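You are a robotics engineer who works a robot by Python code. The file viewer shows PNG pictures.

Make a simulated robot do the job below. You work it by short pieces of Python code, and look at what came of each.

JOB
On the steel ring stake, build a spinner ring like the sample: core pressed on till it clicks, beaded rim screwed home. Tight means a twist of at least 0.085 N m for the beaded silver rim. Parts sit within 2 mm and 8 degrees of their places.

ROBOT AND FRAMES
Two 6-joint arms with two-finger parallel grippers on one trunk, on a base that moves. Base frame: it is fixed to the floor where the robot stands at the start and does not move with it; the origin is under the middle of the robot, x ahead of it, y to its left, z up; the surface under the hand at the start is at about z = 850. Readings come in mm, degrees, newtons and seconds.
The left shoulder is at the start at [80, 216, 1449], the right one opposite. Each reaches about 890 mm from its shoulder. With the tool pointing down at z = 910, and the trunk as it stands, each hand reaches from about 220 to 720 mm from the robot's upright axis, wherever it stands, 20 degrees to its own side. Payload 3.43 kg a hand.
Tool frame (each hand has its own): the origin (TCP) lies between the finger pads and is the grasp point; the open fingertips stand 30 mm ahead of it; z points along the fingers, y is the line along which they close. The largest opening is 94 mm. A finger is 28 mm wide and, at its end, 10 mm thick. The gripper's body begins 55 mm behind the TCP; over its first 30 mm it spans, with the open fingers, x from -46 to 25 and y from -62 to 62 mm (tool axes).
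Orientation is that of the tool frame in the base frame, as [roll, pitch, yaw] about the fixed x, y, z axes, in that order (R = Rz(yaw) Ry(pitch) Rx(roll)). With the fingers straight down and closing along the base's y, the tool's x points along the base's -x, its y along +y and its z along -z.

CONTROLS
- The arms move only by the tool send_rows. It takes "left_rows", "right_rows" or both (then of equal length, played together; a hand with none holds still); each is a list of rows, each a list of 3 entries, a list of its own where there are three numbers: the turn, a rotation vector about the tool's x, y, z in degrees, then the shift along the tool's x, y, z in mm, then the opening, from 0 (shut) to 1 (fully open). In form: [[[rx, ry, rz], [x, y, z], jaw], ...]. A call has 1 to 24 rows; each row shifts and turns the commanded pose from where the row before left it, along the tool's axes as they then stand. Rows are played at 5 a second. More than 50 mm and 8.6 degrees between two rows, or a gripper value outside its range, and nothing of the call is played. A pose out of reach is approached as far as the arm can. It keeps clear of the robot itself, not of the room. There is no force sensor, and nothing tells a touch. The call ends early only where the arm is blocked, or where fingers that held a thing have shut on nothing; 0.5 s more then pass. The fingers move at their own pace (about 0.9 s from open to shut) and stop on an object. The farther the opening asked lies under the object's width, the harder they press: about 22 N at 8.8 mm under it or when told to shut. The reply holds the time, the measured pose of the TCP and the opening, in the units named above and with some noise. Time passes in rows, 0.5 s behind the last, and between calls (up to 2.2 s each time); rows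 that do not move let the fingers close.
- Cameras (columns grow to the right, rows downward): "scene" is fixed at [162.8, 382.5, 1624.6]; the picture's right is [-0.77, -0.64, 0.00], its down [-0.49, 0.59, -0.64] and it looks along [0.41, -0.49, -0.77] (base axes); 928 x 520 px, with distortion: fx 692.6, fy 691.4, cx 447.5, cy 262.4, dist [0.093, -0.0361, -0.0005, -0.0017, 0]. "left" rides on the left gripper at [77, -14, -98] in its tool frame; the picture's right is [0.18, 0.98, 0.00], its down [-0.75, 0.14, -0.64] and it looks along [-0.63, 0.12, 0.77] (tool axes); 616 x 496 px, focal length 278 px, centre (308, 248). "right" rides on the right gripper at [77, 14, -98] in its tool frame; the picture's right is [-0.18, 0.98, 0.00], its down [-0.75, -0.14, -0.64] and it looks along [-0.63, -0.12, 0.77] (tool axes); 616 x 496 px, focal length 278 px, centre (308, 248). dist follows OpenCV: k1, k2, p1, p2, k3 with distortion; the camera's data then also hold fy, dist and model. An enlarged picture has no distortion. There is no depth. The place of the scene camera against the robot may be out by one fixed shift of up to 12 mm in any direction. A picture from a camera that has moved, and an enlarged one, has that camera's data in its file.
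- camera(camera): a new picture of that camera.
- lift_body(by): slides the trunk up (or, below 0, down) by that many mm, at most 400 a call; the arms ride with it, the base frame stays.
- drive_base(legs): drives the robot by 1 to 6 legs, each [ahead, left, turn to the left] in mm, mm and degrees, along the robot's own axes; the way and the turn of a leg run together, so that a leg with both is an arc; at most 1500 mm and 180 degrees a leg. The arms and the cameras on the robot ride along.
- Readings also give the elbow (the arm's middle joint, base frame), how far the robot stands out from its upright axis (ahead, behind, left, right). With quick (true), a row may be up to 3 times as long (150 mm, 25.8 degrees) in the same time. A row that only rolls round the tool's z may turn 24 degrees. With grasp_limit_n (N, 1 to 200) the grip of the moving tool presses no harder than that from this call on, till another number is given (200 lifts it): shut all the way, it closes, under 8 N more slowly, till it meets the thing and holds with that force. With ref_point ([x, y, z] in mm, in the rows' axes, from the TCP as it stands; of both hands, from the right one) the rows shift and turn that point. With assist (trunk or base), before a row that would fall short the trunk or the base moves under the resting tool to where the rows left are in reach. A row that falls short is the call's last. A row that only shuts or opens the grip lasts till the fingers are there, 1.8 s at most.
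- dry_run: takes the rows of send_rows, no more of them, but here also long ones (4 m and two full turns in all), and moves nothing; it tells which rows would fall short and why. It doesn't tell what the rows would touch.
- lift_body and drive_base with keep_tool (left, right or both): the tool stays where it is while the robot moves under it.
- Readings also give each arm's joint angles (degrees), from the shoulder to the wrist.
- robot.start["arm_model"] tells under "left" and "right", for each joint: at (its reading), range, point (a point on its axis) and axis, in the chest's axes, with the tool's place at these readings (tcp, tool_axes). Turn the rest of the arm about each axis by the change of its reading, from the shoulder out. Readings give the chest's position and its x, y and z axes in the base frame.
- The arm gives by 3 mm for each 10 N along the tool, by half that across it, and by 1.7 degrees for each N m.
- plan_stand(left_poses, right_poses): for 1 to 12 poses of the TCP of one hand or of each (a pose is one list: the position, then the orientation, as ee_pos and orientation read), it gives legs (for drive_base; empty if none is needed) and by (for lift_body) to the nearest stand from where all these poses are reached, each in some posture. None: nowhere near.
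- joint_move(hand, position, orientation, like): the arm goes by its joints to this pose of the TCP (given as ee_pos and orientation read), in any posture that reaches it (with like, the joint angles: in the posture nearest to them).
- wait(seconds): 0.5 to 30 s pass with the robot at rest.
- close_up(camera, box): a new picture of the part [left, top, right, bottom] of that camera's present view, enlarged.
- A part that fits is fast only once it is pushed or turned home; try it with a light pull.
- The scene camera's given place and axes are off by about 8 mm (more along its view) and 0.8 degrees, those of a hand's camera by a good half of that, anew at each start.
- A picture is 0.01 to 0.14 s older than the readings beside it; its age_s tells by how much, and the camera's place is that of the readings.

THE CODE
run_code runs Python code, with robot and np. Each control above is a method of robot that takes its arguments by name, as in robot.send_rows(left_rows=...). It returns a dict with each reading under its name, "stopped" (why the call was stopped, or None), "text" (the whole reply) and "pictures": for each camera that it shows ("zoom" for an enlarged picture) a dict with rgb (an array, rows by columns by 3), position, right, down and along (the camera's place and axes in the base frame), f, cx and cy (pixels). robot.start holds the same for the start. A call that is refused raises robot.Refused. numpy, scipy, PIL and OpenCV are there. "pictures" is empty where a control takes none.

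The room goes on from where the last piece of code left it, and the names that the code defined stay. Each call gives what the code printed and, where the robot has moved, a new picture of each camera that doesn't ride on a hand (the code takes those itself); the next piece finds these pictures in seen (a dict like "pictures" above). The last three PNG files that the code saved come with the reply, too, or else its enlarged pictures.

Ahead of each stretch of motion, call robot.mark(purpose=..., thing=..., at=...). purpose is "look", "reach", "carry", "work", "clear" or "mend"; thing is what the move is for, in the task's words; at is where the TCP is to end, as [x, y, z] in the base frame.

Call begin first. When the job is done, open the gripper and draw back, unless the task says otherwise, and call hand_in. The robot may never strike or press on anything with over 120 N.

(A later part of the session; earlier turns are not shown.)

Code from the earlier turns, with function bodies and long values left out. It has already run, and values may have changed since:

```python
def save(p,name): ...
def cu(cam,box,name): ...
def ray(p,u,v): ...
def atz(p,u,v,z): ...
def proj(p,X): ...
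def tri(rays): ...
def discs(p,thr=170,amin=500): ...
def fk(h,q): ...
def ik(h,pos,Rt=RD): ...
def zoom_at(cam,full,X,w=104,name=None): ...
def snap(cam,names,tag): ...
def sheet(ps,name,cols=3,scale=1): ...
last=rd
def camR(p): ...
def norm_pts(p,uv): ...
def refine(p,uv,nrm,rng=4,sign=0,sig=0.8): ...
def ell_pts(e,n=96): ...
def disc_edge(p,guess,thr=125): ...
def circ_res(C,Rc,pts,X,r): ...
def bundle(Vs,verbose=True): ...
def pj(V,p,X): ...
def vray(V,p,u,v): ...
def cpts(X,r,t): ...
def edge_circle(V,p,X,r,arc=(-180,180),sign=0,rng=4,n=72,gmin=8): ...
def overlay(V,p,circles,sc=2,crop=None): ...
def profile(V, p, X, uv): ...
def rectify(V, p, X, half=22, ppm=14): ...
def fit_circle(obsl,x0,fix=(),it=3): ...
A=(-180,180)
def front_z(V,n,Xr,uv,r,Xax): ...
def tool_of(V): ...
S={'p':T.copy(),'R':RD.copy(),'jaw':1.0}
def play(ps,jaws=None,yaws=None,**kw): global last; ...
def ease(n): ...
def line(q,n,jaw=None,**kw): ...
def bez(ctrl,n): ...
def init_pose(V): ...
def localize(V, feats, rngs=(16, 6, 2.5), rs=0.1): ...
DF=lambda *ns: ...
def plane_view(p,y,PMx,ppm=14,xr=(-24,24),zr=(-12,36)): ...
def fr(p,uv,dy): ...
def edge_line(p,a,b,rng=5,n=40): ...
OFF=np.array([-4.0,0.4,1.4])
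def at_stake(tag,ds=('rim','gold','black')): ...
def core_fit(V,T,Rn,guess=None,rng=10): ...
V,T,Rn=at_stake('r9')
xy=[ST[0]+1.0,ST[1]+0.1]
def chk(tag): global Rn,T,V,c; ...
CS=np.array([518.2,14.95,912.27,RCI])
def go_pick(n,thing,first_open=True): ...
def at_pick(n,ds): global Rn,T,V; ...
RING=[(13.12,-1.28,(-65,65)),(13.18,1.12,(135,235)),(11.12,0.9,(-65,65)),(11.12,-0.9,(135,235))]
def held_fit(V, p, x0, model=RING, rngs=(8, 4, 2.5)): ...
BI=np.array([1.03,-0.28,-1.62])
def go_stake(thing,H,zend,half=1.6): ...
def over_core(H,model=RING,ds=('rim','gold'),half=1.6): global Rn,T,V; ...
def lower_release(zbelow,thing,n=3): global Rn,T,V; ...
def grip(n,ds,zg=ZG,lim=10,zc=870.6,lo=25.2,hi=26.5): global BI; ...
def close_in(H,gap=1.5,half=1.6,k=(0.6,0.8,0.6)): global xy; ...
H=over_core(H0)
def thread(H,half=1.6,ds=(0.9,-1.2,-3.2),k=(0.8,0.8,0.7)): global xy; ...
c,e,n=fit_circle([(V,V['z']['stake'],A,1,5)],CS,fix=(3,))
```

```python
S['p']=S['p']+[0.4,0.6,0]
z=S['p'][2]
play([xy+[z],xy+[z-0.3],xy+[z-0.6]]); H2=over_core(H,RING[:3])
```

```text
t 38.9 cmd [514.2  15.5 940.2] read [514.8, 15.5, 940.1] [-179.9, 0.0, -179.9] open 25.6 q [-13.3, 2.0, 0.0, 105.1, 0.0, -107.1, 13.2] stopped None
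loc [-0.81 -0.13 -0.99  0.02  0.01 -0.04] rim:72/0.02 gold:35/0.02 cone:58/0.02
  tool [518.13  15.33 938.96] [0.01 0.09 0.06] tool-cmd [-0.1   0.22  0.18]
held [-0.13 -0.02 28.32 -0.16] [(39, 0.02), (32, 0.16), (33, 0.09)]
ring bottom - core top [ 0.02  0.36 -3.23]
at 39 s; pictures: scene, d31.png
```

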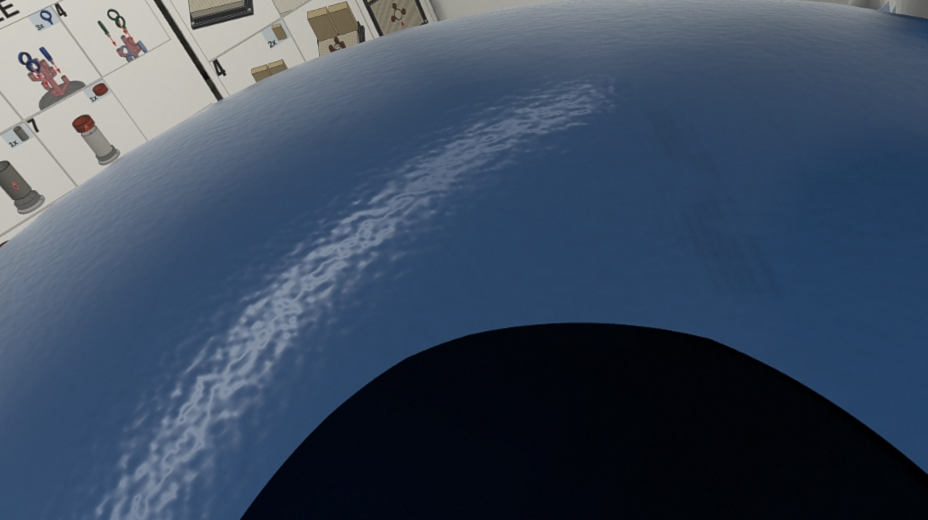

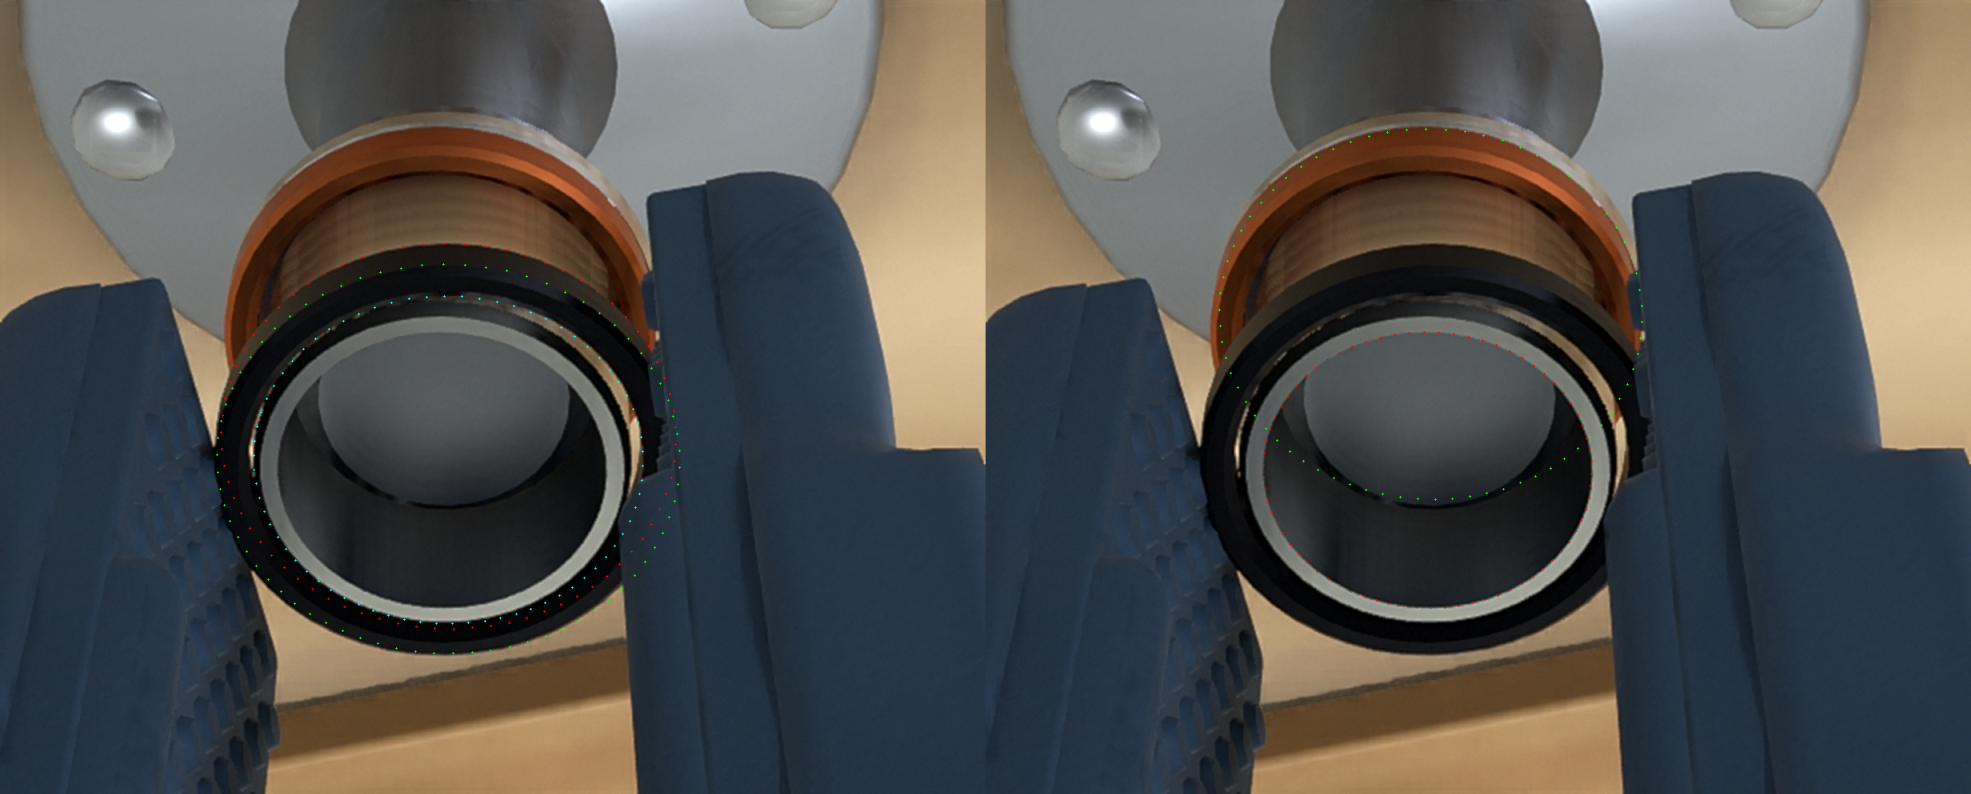

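```python
lower_release(898.5,'black ring')
```

```text
t 40.0 cmd [514.2  15.5 931.8] read [515.3, 14.8, 932.0] [-179.9, -0.1, -179.9] open 40.6 q [-13.2, 1.8, 0.0, 103.7, -0.1, -105.6, 13.2] stopped None
loc [-0.63  0.35  0.73  0.02 -0.02  0.01] rim:72/0.03 gold:1/0.21 cone:46/0.02
  tool [518.17  14.89 930.19] [-0.05  0.18  0.06] tool-cmd [-0.06 -0.21 -0.16]
core [518.22  14.98 912.25   9.35] 0.011 72
ring bottom edge [518.2   14.71 898.93  13.12] 0.034 62
at 40 s; pictures: scene, e32.png
```

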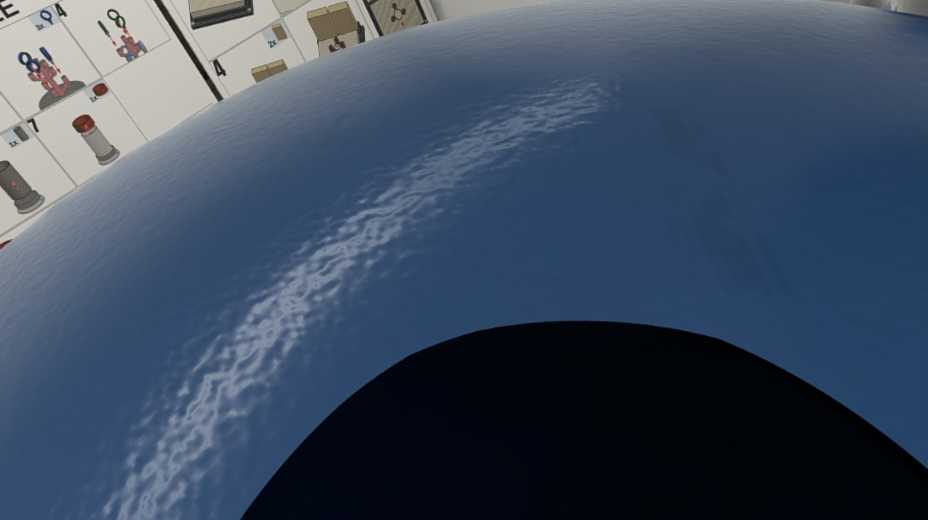

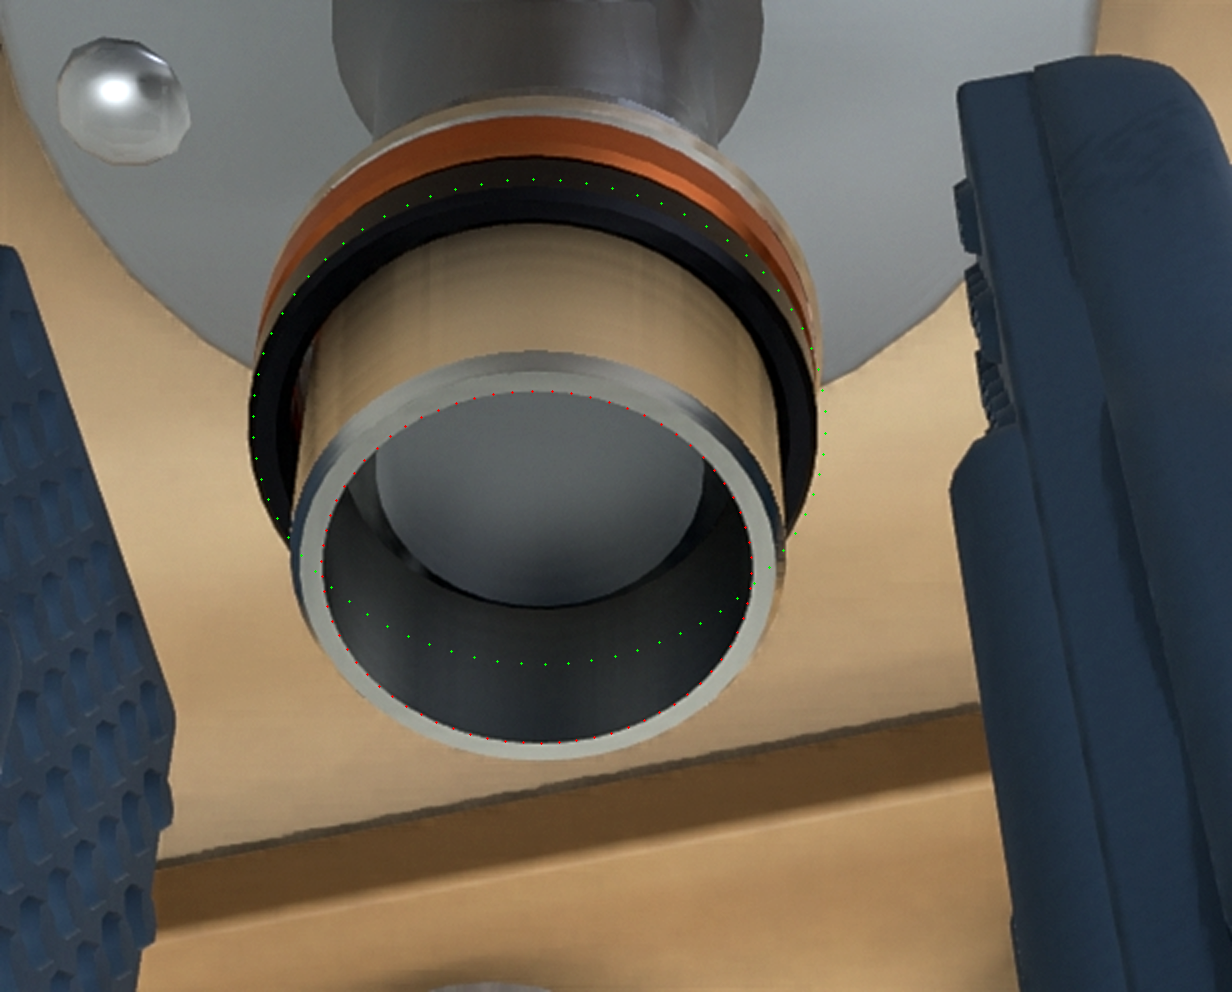

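```python
def ease(n):
    t=np.arange(1,n+1)/n
    return t*t*(3-2*t) if n<7 else 6*t**2-8*t**3+3*t**4
go_pick('gold','gold ring')
at_pick('gold',['gold','green','rim','black','blue'])
```

```text
t 42.7 cmd [646.3  75.2 904.1] read [646.5, 75.2, 904.9] [-179.9, -0.1, -179.9] open 40.6 q [-16.4, 25.3, 0.0, 66.4, 0.0, -91.8, 16.4] stopped None
loc [-0.47  1.68  0.27  0.05  0.02  0.02] gold:69/0.04 green:52/0.02 rim:72/0.03 black:64/0.04 blue:65/0.03
  tool [650.01  75.05 902.18] [-0.03  0.07  0.05] tool-cmd [-0.31  0.22 -0.52]
part in tool [-0.34 -0.2  31.58]
at 43 s; pictures: scene, b33.png
```

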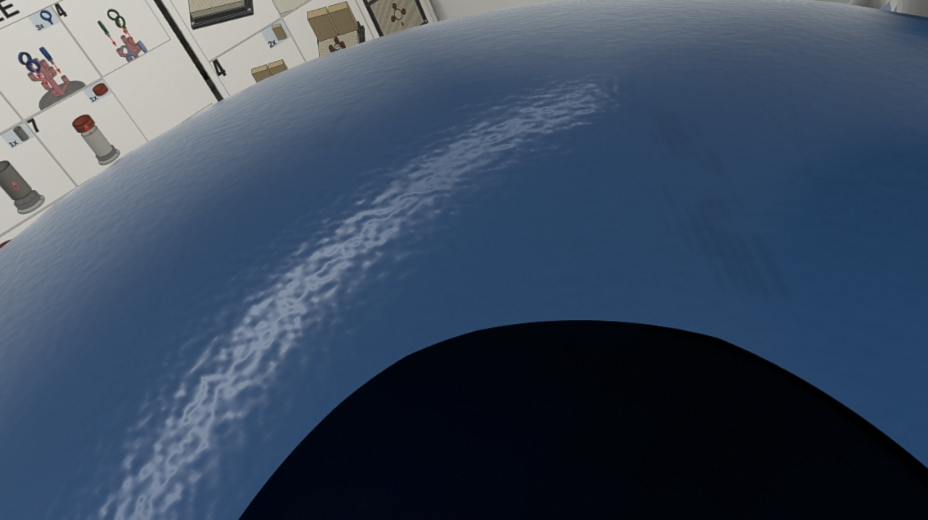

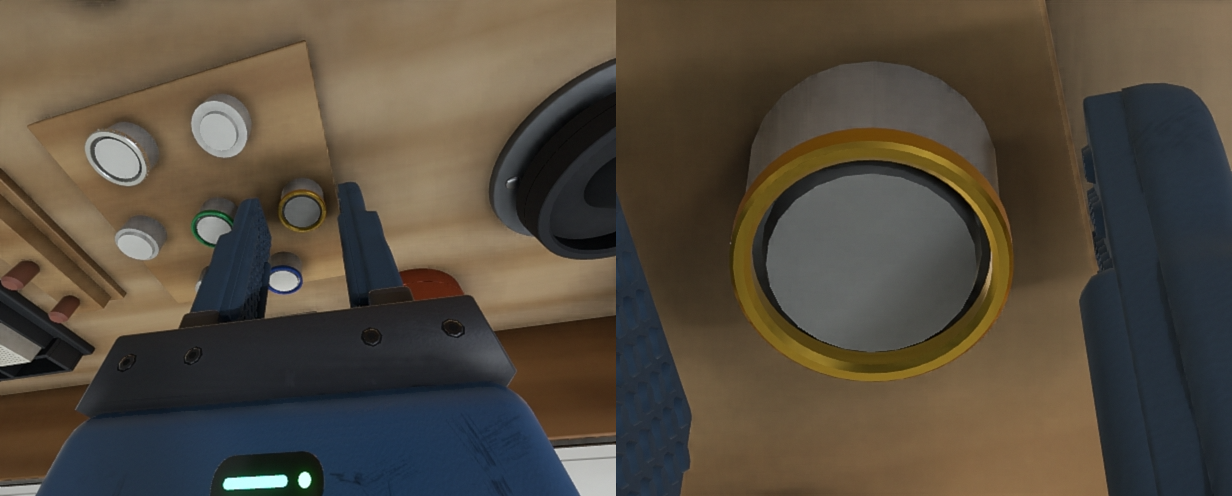

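```python
def go_stake(thing,H,zend,half=1.6,gap=3.5):
    S['p']=S['p']-BI; p=S['p']
    g=np.array([CS[0]+H[0],CS[1]-H[1],CS[2]+gap+H[2]+half])
    robot.mark(purpose='carry',thing=thing,at=(np.r_[g[:2],zend]+OFF).tolist())
    n=12 if np.hypot(*(g-p)[:2])>120 else 10
    ps=bez([p,p+[0,0,40],np.r_[p[:2],975.],np.r_[g[:2],975.],g],n)
    play(list(ps)+[g])
H0=grip('gold',['gold','green','rim','blue'])
go_stake('gold ring',H0,933.5)
H=over_core(H0)
```

```text
t 44.2 cmd [646.3  75.4 901.1] read [647.6, 76.2, 902.4] [-179.9, -0.1, -179.9] open 25.5 q [-16.4, 25.6, 0.0, 65.6, 0.0, -91.3, 16.4] stopped None
loc [ 0.51  0.97 -0.57 -0.06 -0.04  0.03] gold:68/0.04 green:72/0.02 rim:72/0.02 blue:33/0.02
  tool [651.    75.19 899.97] [-0.06  0.12  0.05] tool-cmd [0.68 0.2  0.27]
part in tool [ 0.62 -0.32 29.37]
t 46.9 cmd [514.8  15.5 948.1] read [513.6, 16.8, 946.3] [-179.9, -0.2, -179.9] open 25.5 q [-13.4, 2.3, 0.0, 106.1, -0.1, -108.5, 13.3] stopped None
loc [-0.78  0.43  0.24 -0.04  0.05  0.04] rim:72/0.02 gold:45/0.03 cone:65/0.02
  tool [517.77  15.97 946.06] [-0.06  0.21  0.06] tool-cmd [-1.06  0.84 -0.68]
held [ 0.08 -0.23 29.38  3.06] [(40, 0.03), (31, 0.07), (37, 0.04)]
ring bottom - core top [-0.61  0.75  2.82]
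at 47 s; pictures: scene, b34.png, d35.png
```

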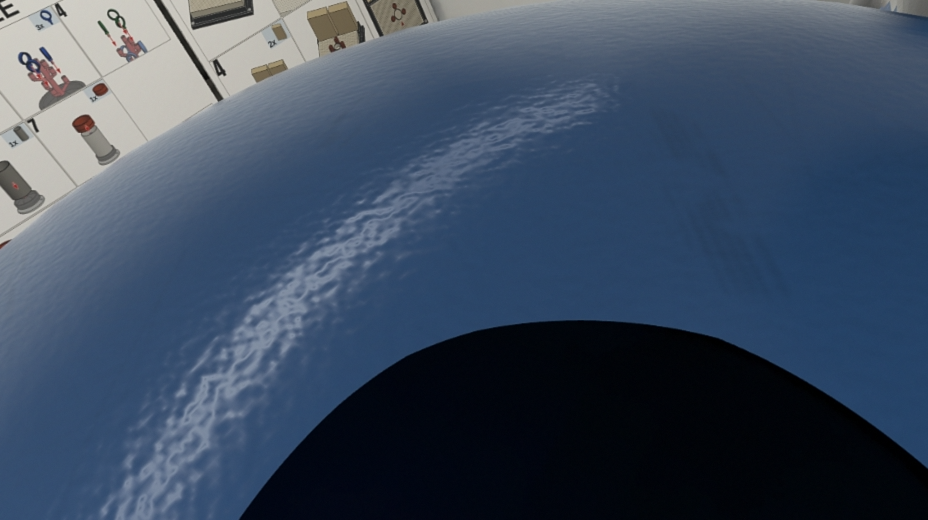

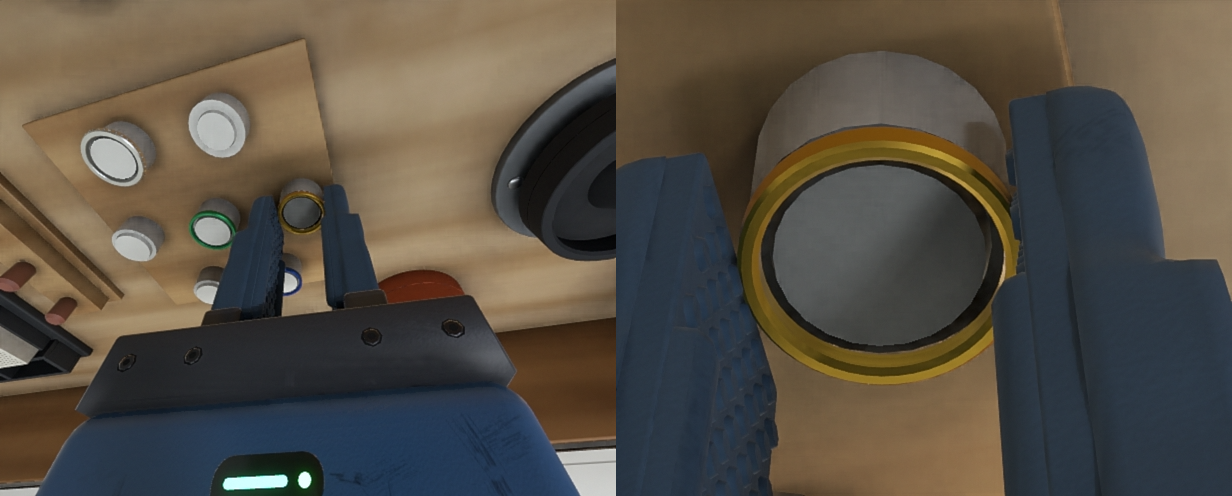

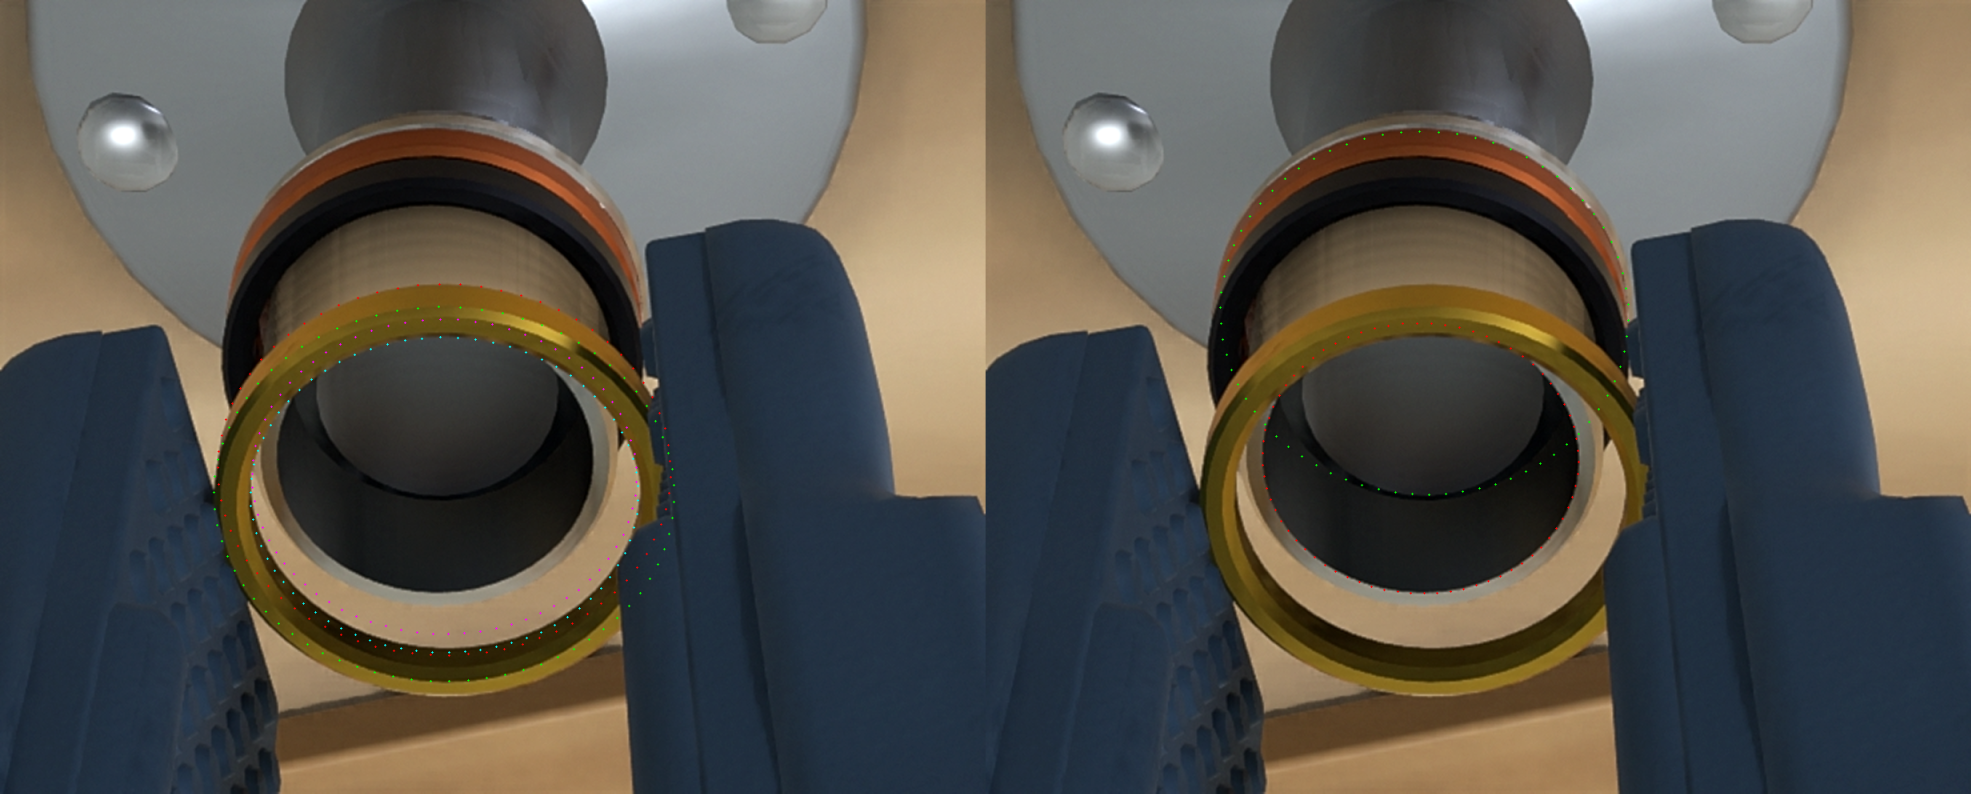

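```python
robot.wait(seconds=0.5)
H=over_core(np.array([-0.2,-0.18,29.2]))
```

```text
loc [-0.68  0.45  0.22 -0.04  0.07  0.04] rim:72/0.03 gold:45/0.03 cone:64/0.02
  tool [517.85  15.91 946.12] [-0.04  0.22  0.06] tool-cmd [-0.97  0.78 -0.62]
held [-0.04 -0.2  28.84 -0.79] [(39, 0.04), (39, 0.04), (35, 0.03), (40, 0.02)]
ring bottom - core top [-0.42  0.74  3.42]
at 47 s; pictures: scene, d36.png
```

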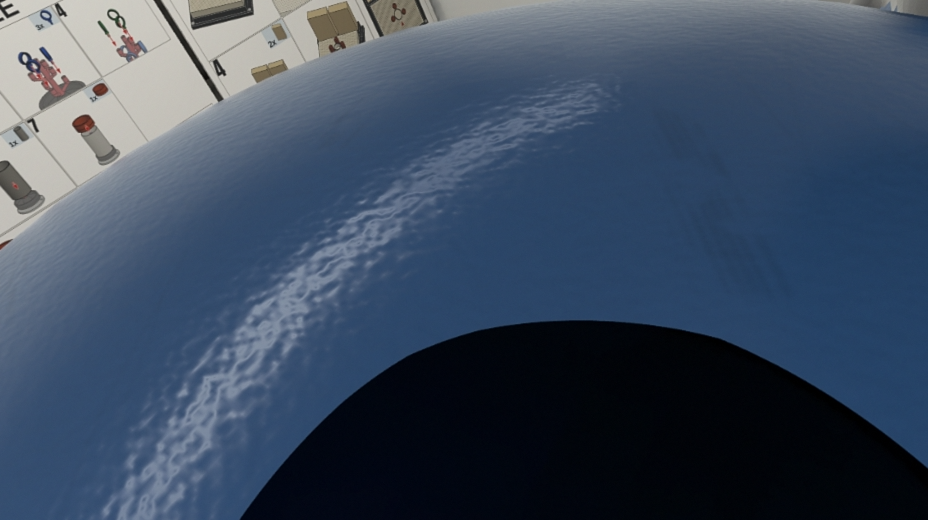

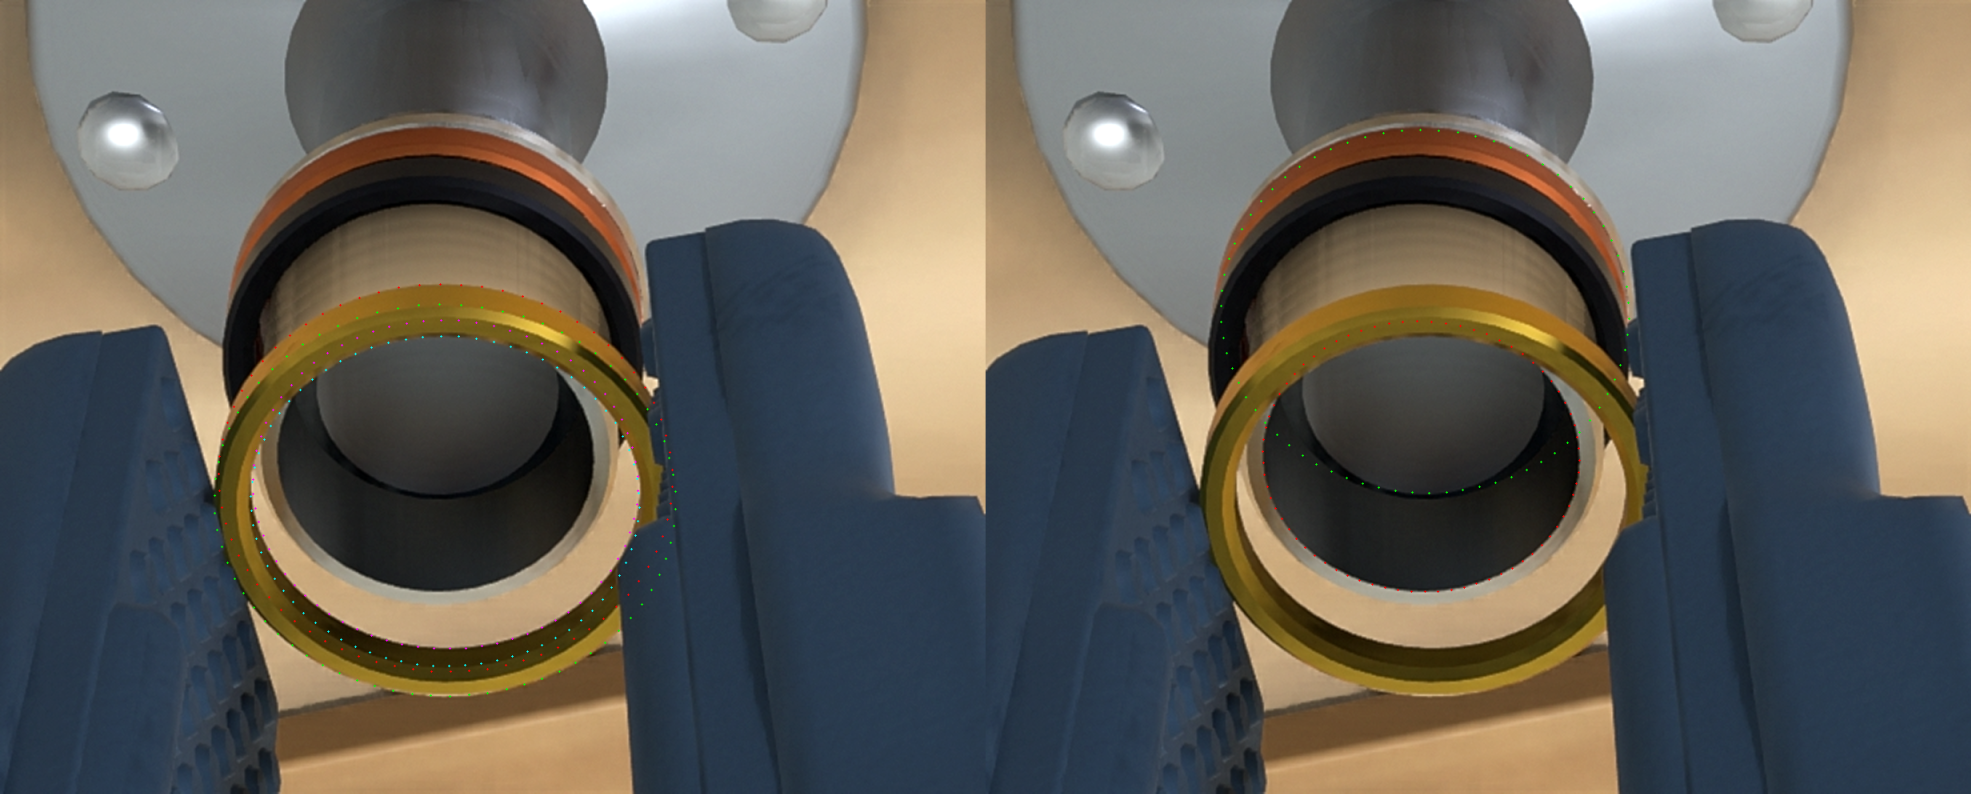

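```python
thread(H,ds=(2.2,0.6,-1.3,-3.2),k=(0.45,0.5,0.4)); H2=over_core(H,RING[:3])
```

```text
t 48.5 cmd [514.2  15.5 940.9] read [514.2, 15.0, 942.1] [-180.0, -0.1, 180.0] open 25.5 q [-13.1, 2.1, 0.0, 105.3, 0.0, -107.4, 13.0] stopped None
loc [-0.32  0.74 -0.22 -0.02  0.07  0.06] rim:72/0.02 gold:32/0.04 cone:60/0.02
  tool [517.75  14.03 940.89] [-0.01  0.13  0.04] tool-cmd [-0.41 -1.12  1.39]
held [ 0.15 -0.34 29.18  1.04] [(39, 0.03), (29, 0.07), (36, 0.05)]
ring bottom - core top [-0.67 -1.27 -2.15]
at 49 s; pictures: scene, d37.png
```

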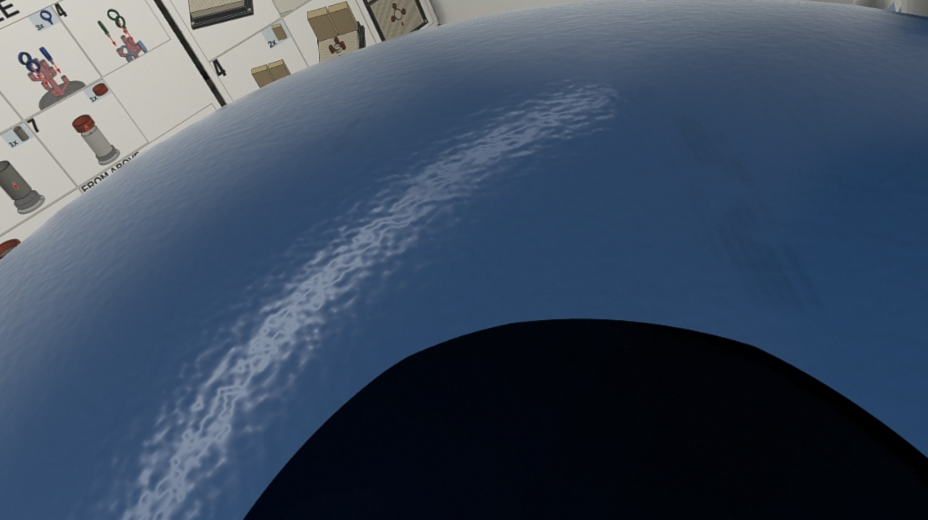

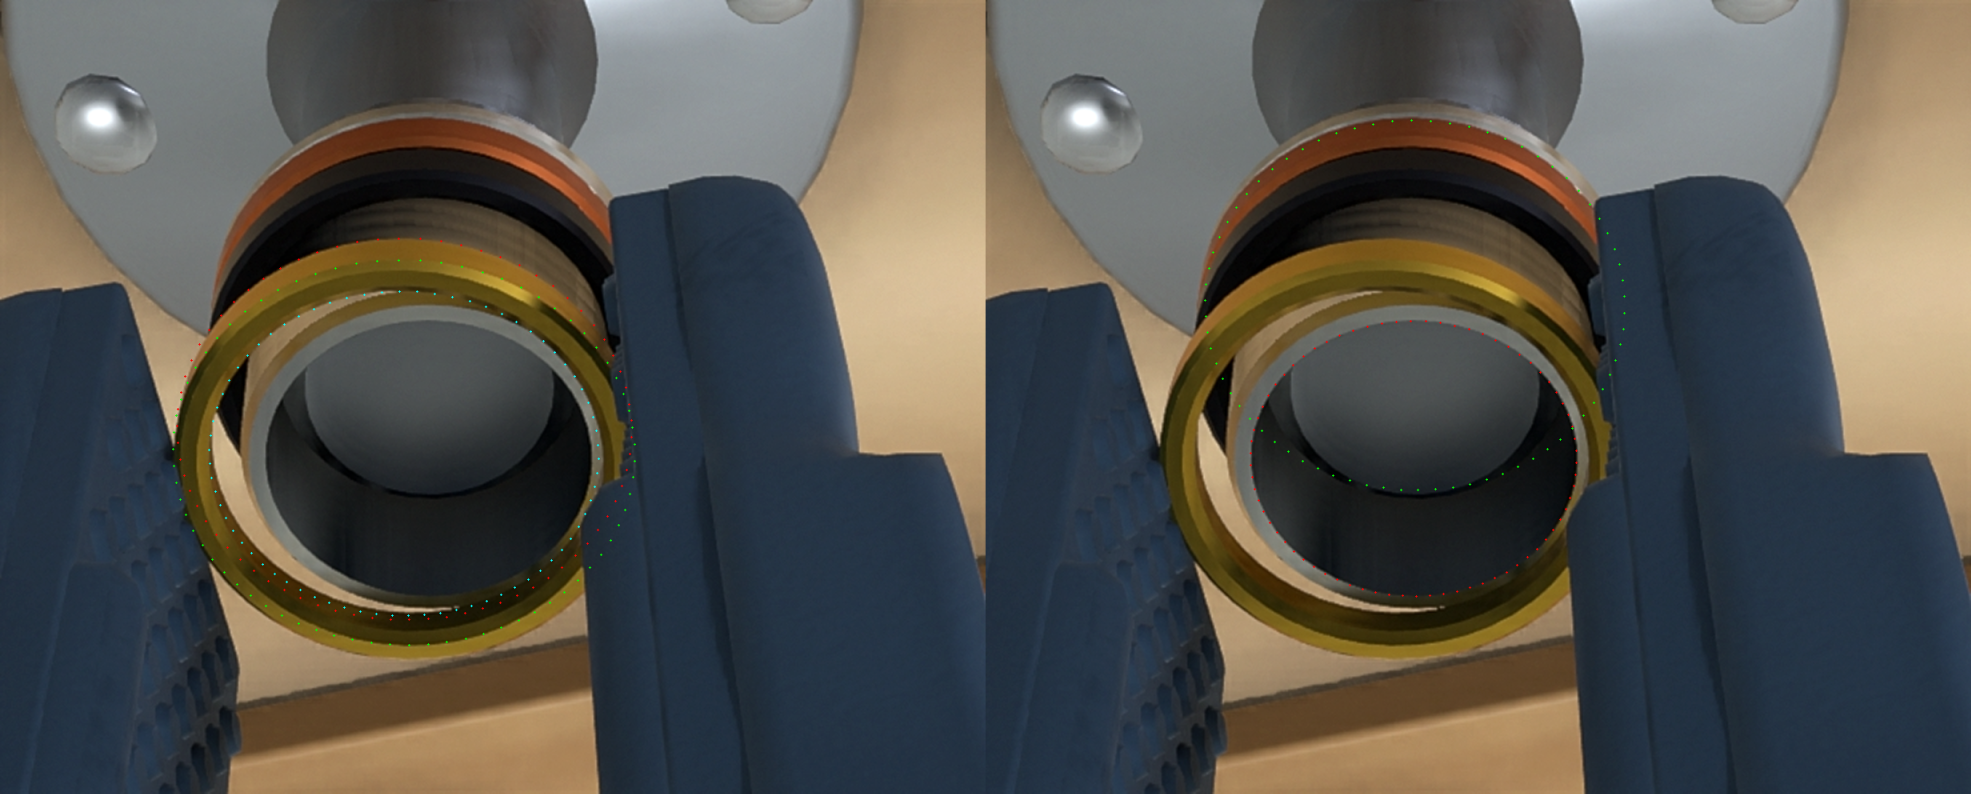

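```python
S['p']=S['p']+[-0.3,-0.8,0]
z=S['p'][2]
play([xy+[z],xy+[z-0.3],xy+[z-0.6]]); H2=over_core(H,RING[:3])
```

```text
t 49.2 cmd [514.2  15.5 940.3] read [515.6, 15.7, 940.7] [-179.9, -0.1, -179.9] open 25.5 q [-13.3, 2.1, 0.0, 105.0, -0.1, -107.3, 13.2] stopped None
loc [-1.3   0.55 -1.14  0.03  0.03  0.09] rim:72/0.02 gold:28/0.03 cone:60/0.02
  tool [518.47  15.43 939.23] [-0.08  0.25  0.05] tool-cmd [0.31 0.28 0.32]
held [-0.09 -0.67 28.84  0.81] [(10, 0.13), (28, 0.08), (38, 0.04)]
ring bottom - core top [ 0.24 -0.23 -3.48]
at 49 s; pictures: scene, d38.png
```

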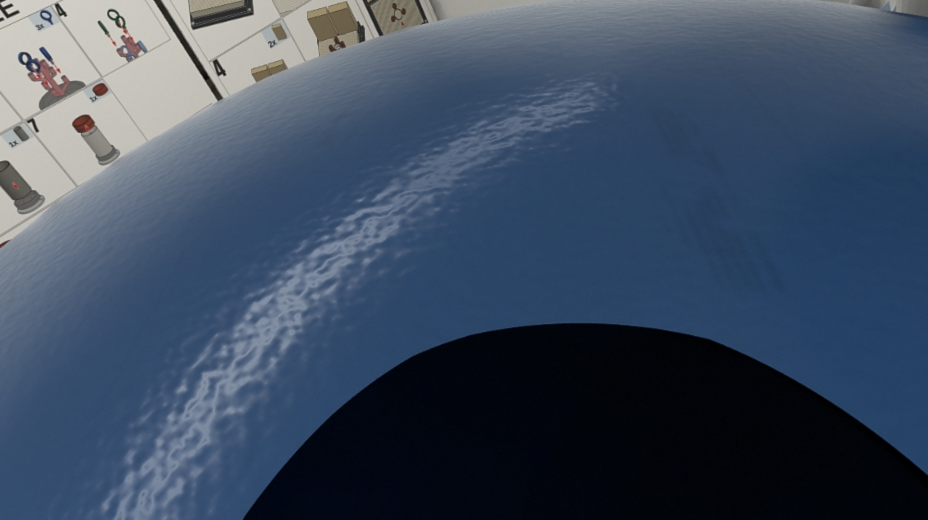

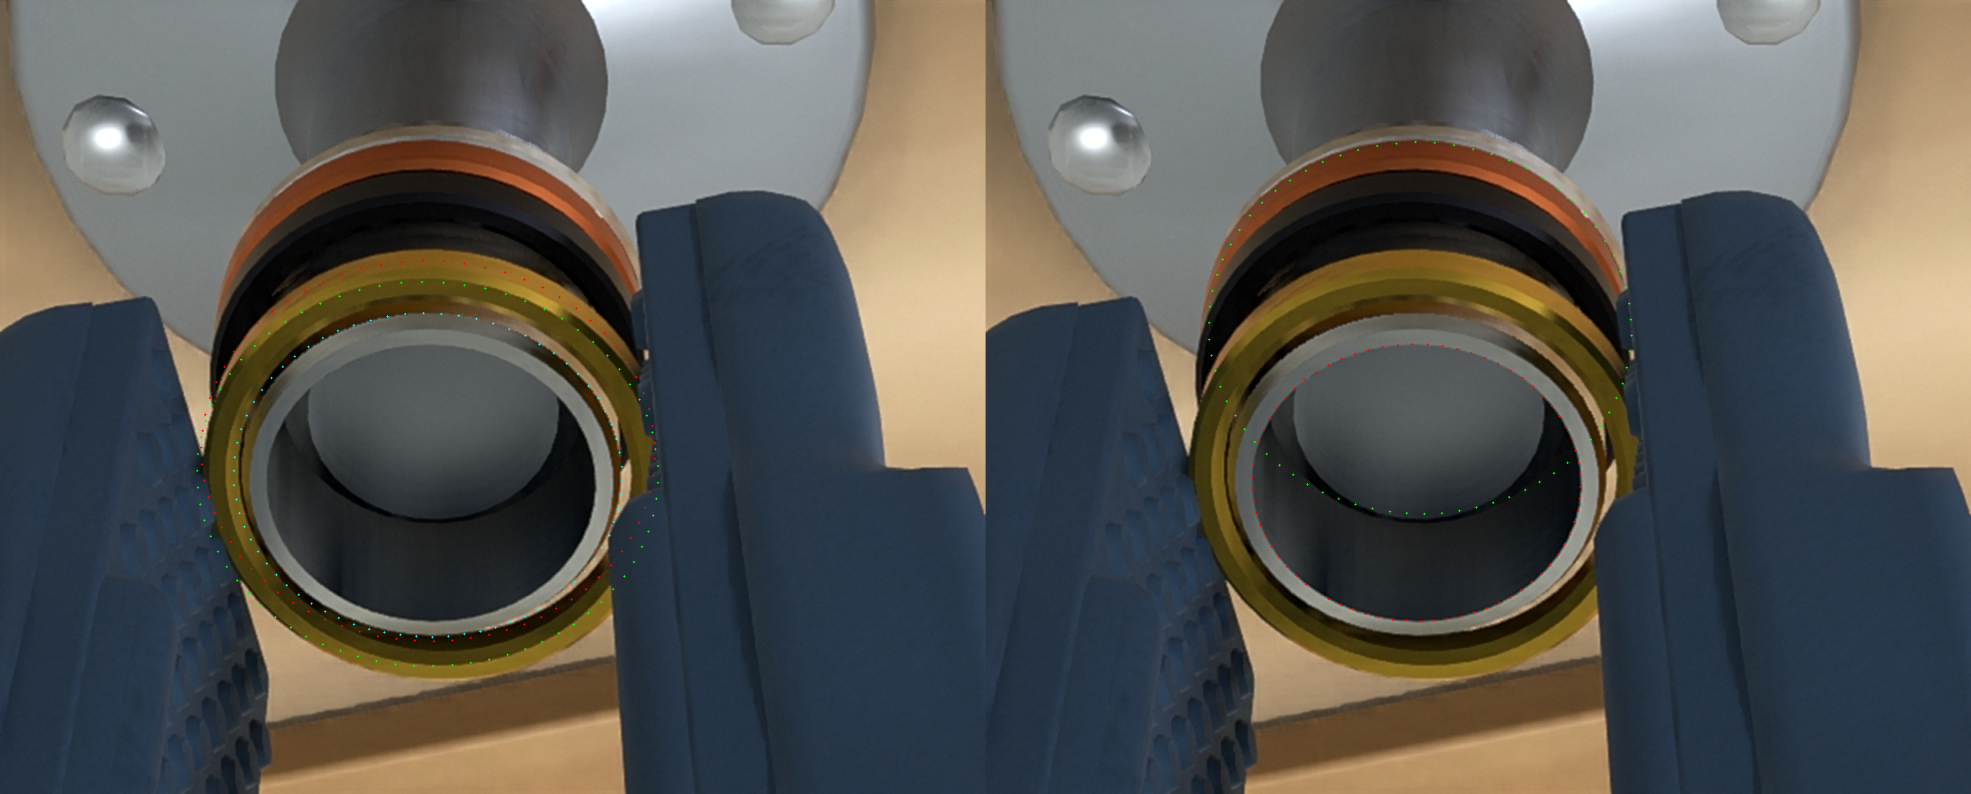

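```python
lower_release(901.7,'gold ring')
```

```text
t 50.3 cmd [514.2  15.5 935. ] read [515.0, 17.0, 934.8] [-179.9, -0.2, -179.9] open 40.5 q [-13.3, 2.1, 0.0, 103.9, -0.1, -106.2, 13.2] stopped None
loc [-1.36  0.35 -0.31  0.01  0.05  0.13] rim:72/0.02 gold:0/0.36 cone:48/0.02
  tool [519.02  15.67 933.09] [-0.22  0.25  0.04] tool-cmd [ 0.86  0.52 -0.46]
core [518.25  15.09 912.14   9.35] 0.015 72
ring bottom edge [518.2   15.42 902.41  13.12] 0.011 71
at 50 s; pictures: scene, e39.png
```

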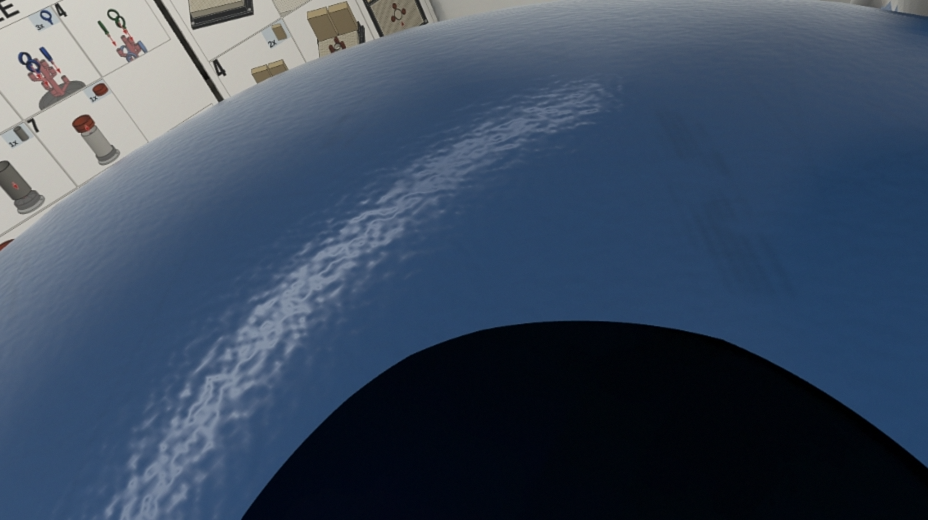

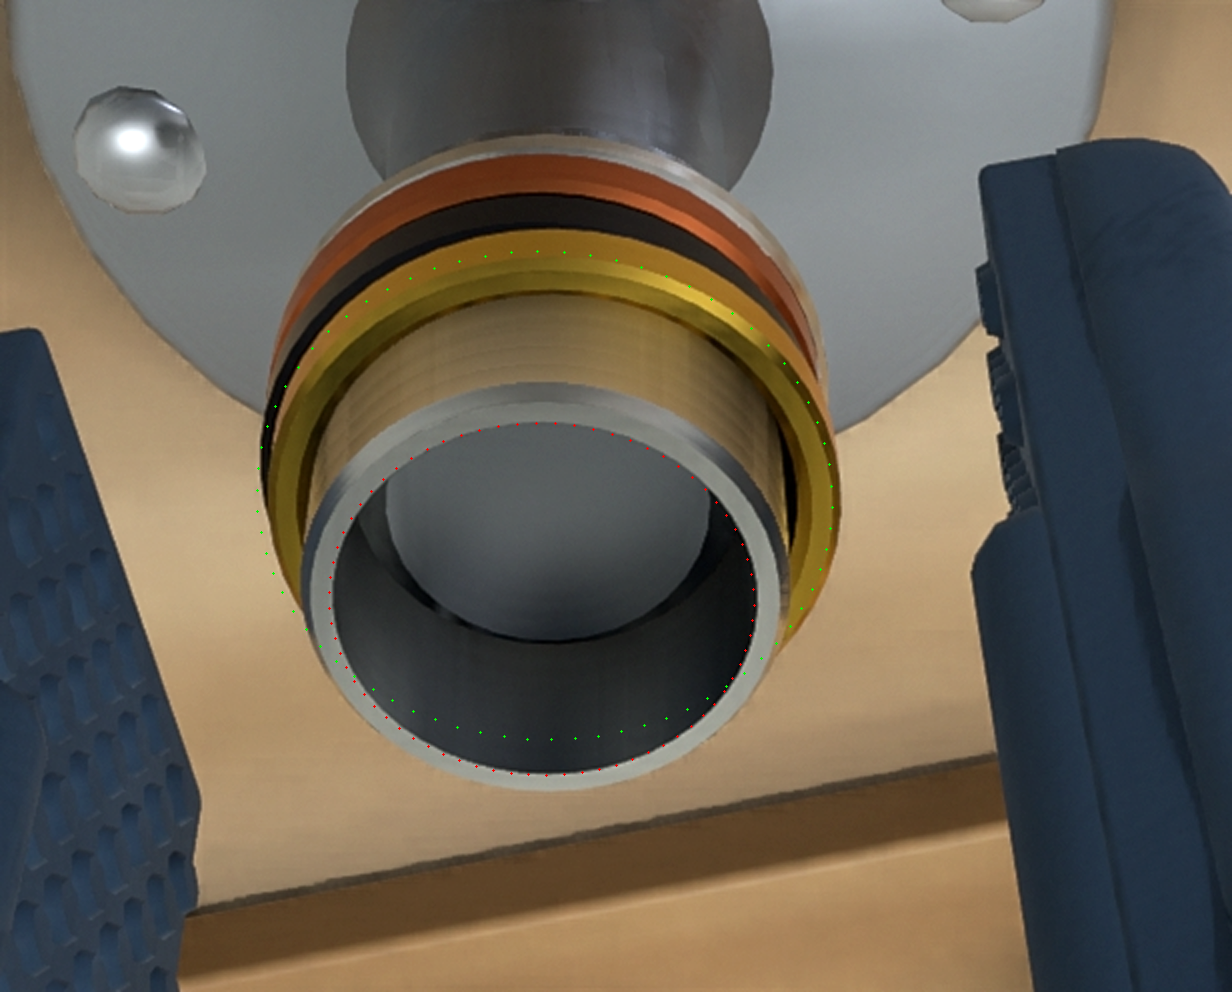

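```python
S['p']=S['p']+[0.2,0.15,0]
go_pick('blue','blue ring')
at_pick('blue',['blue','green','gold','black'])
```

```text
t 53.2 cmd [697.9  52.1 904.1] read [699.0, 52.5, 903.3] [-179.9, -0.2, -179.9] open 40.5 q [-12.7, 35.2, 0.0, 49.6, -0.1, -85.1, 12.6] stopped None
loc [-0.28  1.64  0.33  0.02 -0.06  0.05] blue:72/0.03 green:72/0.03 gold:72/0.03 black:63/0.05
  tool [702.36  52.52 901.65] [-0.03  0.27  0.05] tool-cmd [ 0.49  0.84 -1.05]
part in tool [ 0.35 -0.82 31.06]
at 53 s; pictures: scene, b40.png
```

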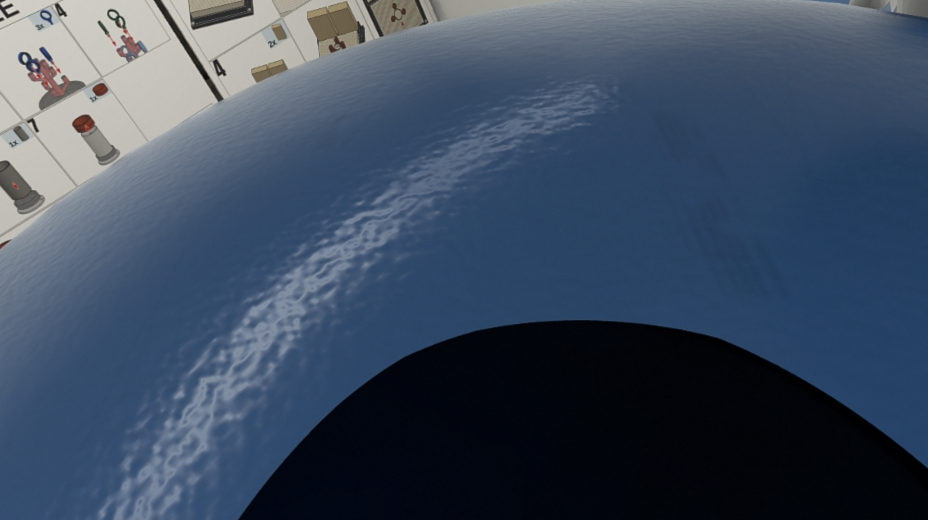

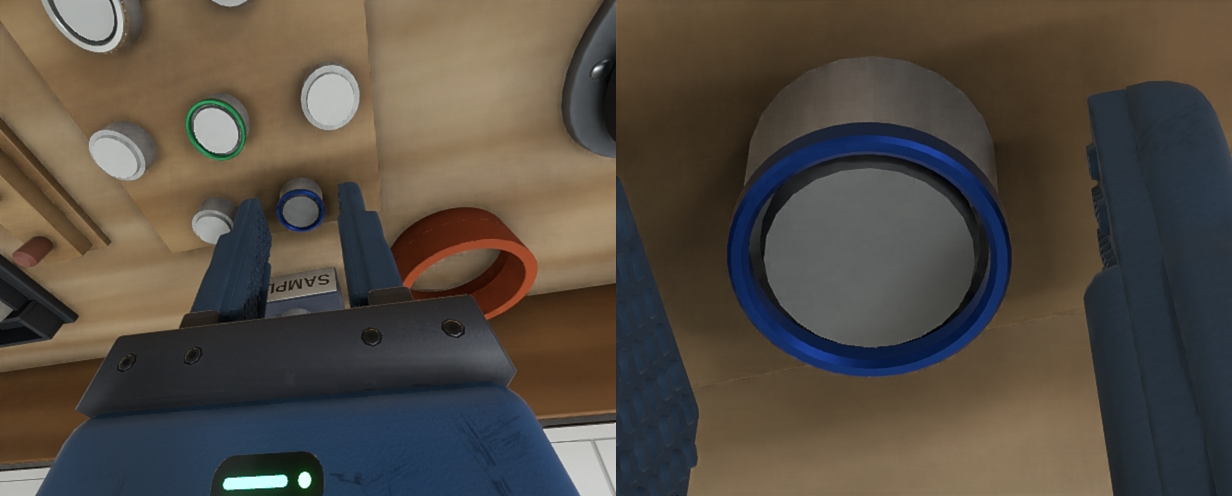

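```python
H0=grip('blue',['blue','green','gold','black'])
go_stake('blue ring',H0,936.7)
H=over_core(H0)
```

```text
t 54.8 cmd [697.9  52.2 901.1] read [699.1, 51.1, 901.0] [179.9, 0.0, -179.9] open 25.5 q [-12.4, 35.1, 0.0, 49.4, 0.1, -84.5, 12.3] stopped None
loc [-0.29 -0.71  0.23  0.03 -0.07  0.09] blue:71/0.04 green:72/0.03 gold:72/0.04 black:64/0.04
  tool [702.89  51.26 899.63] [ 0.2  -0.04  0.05] tool-cmd [ 1.02 -0.57 -0.07]
part in tool [ 1.04  0.32 29.03]
t 57.5 cmd [515.2  15.5 947.8] read [513.9, 16.2, 947.7] [179.8, 0.0, -179.9] open 25.5 q [-13.2, 2.2, 0.0, 106.2, 0.2, -108.3, 13.2] stopped None
loc [-0.73  0.72 -0.49 -0.01  0.    0.08] rim:72/0.02 gold:47/0.04 cone:65/0.02
  tool [518.7   15.46 946.59] [0.23 0.04 0.06] tool-cmd [-0.53  0.33  0.19]
held [ 1.48 -0.13 29.13 -0.36] [(40, 0.03), (40, 0.05), (39, 0.03), (40, 0.03)]
ring bottom - core top [-1.    0.49  3.58]
at 58 s; pictures: scene, b41.png, d42.png
```

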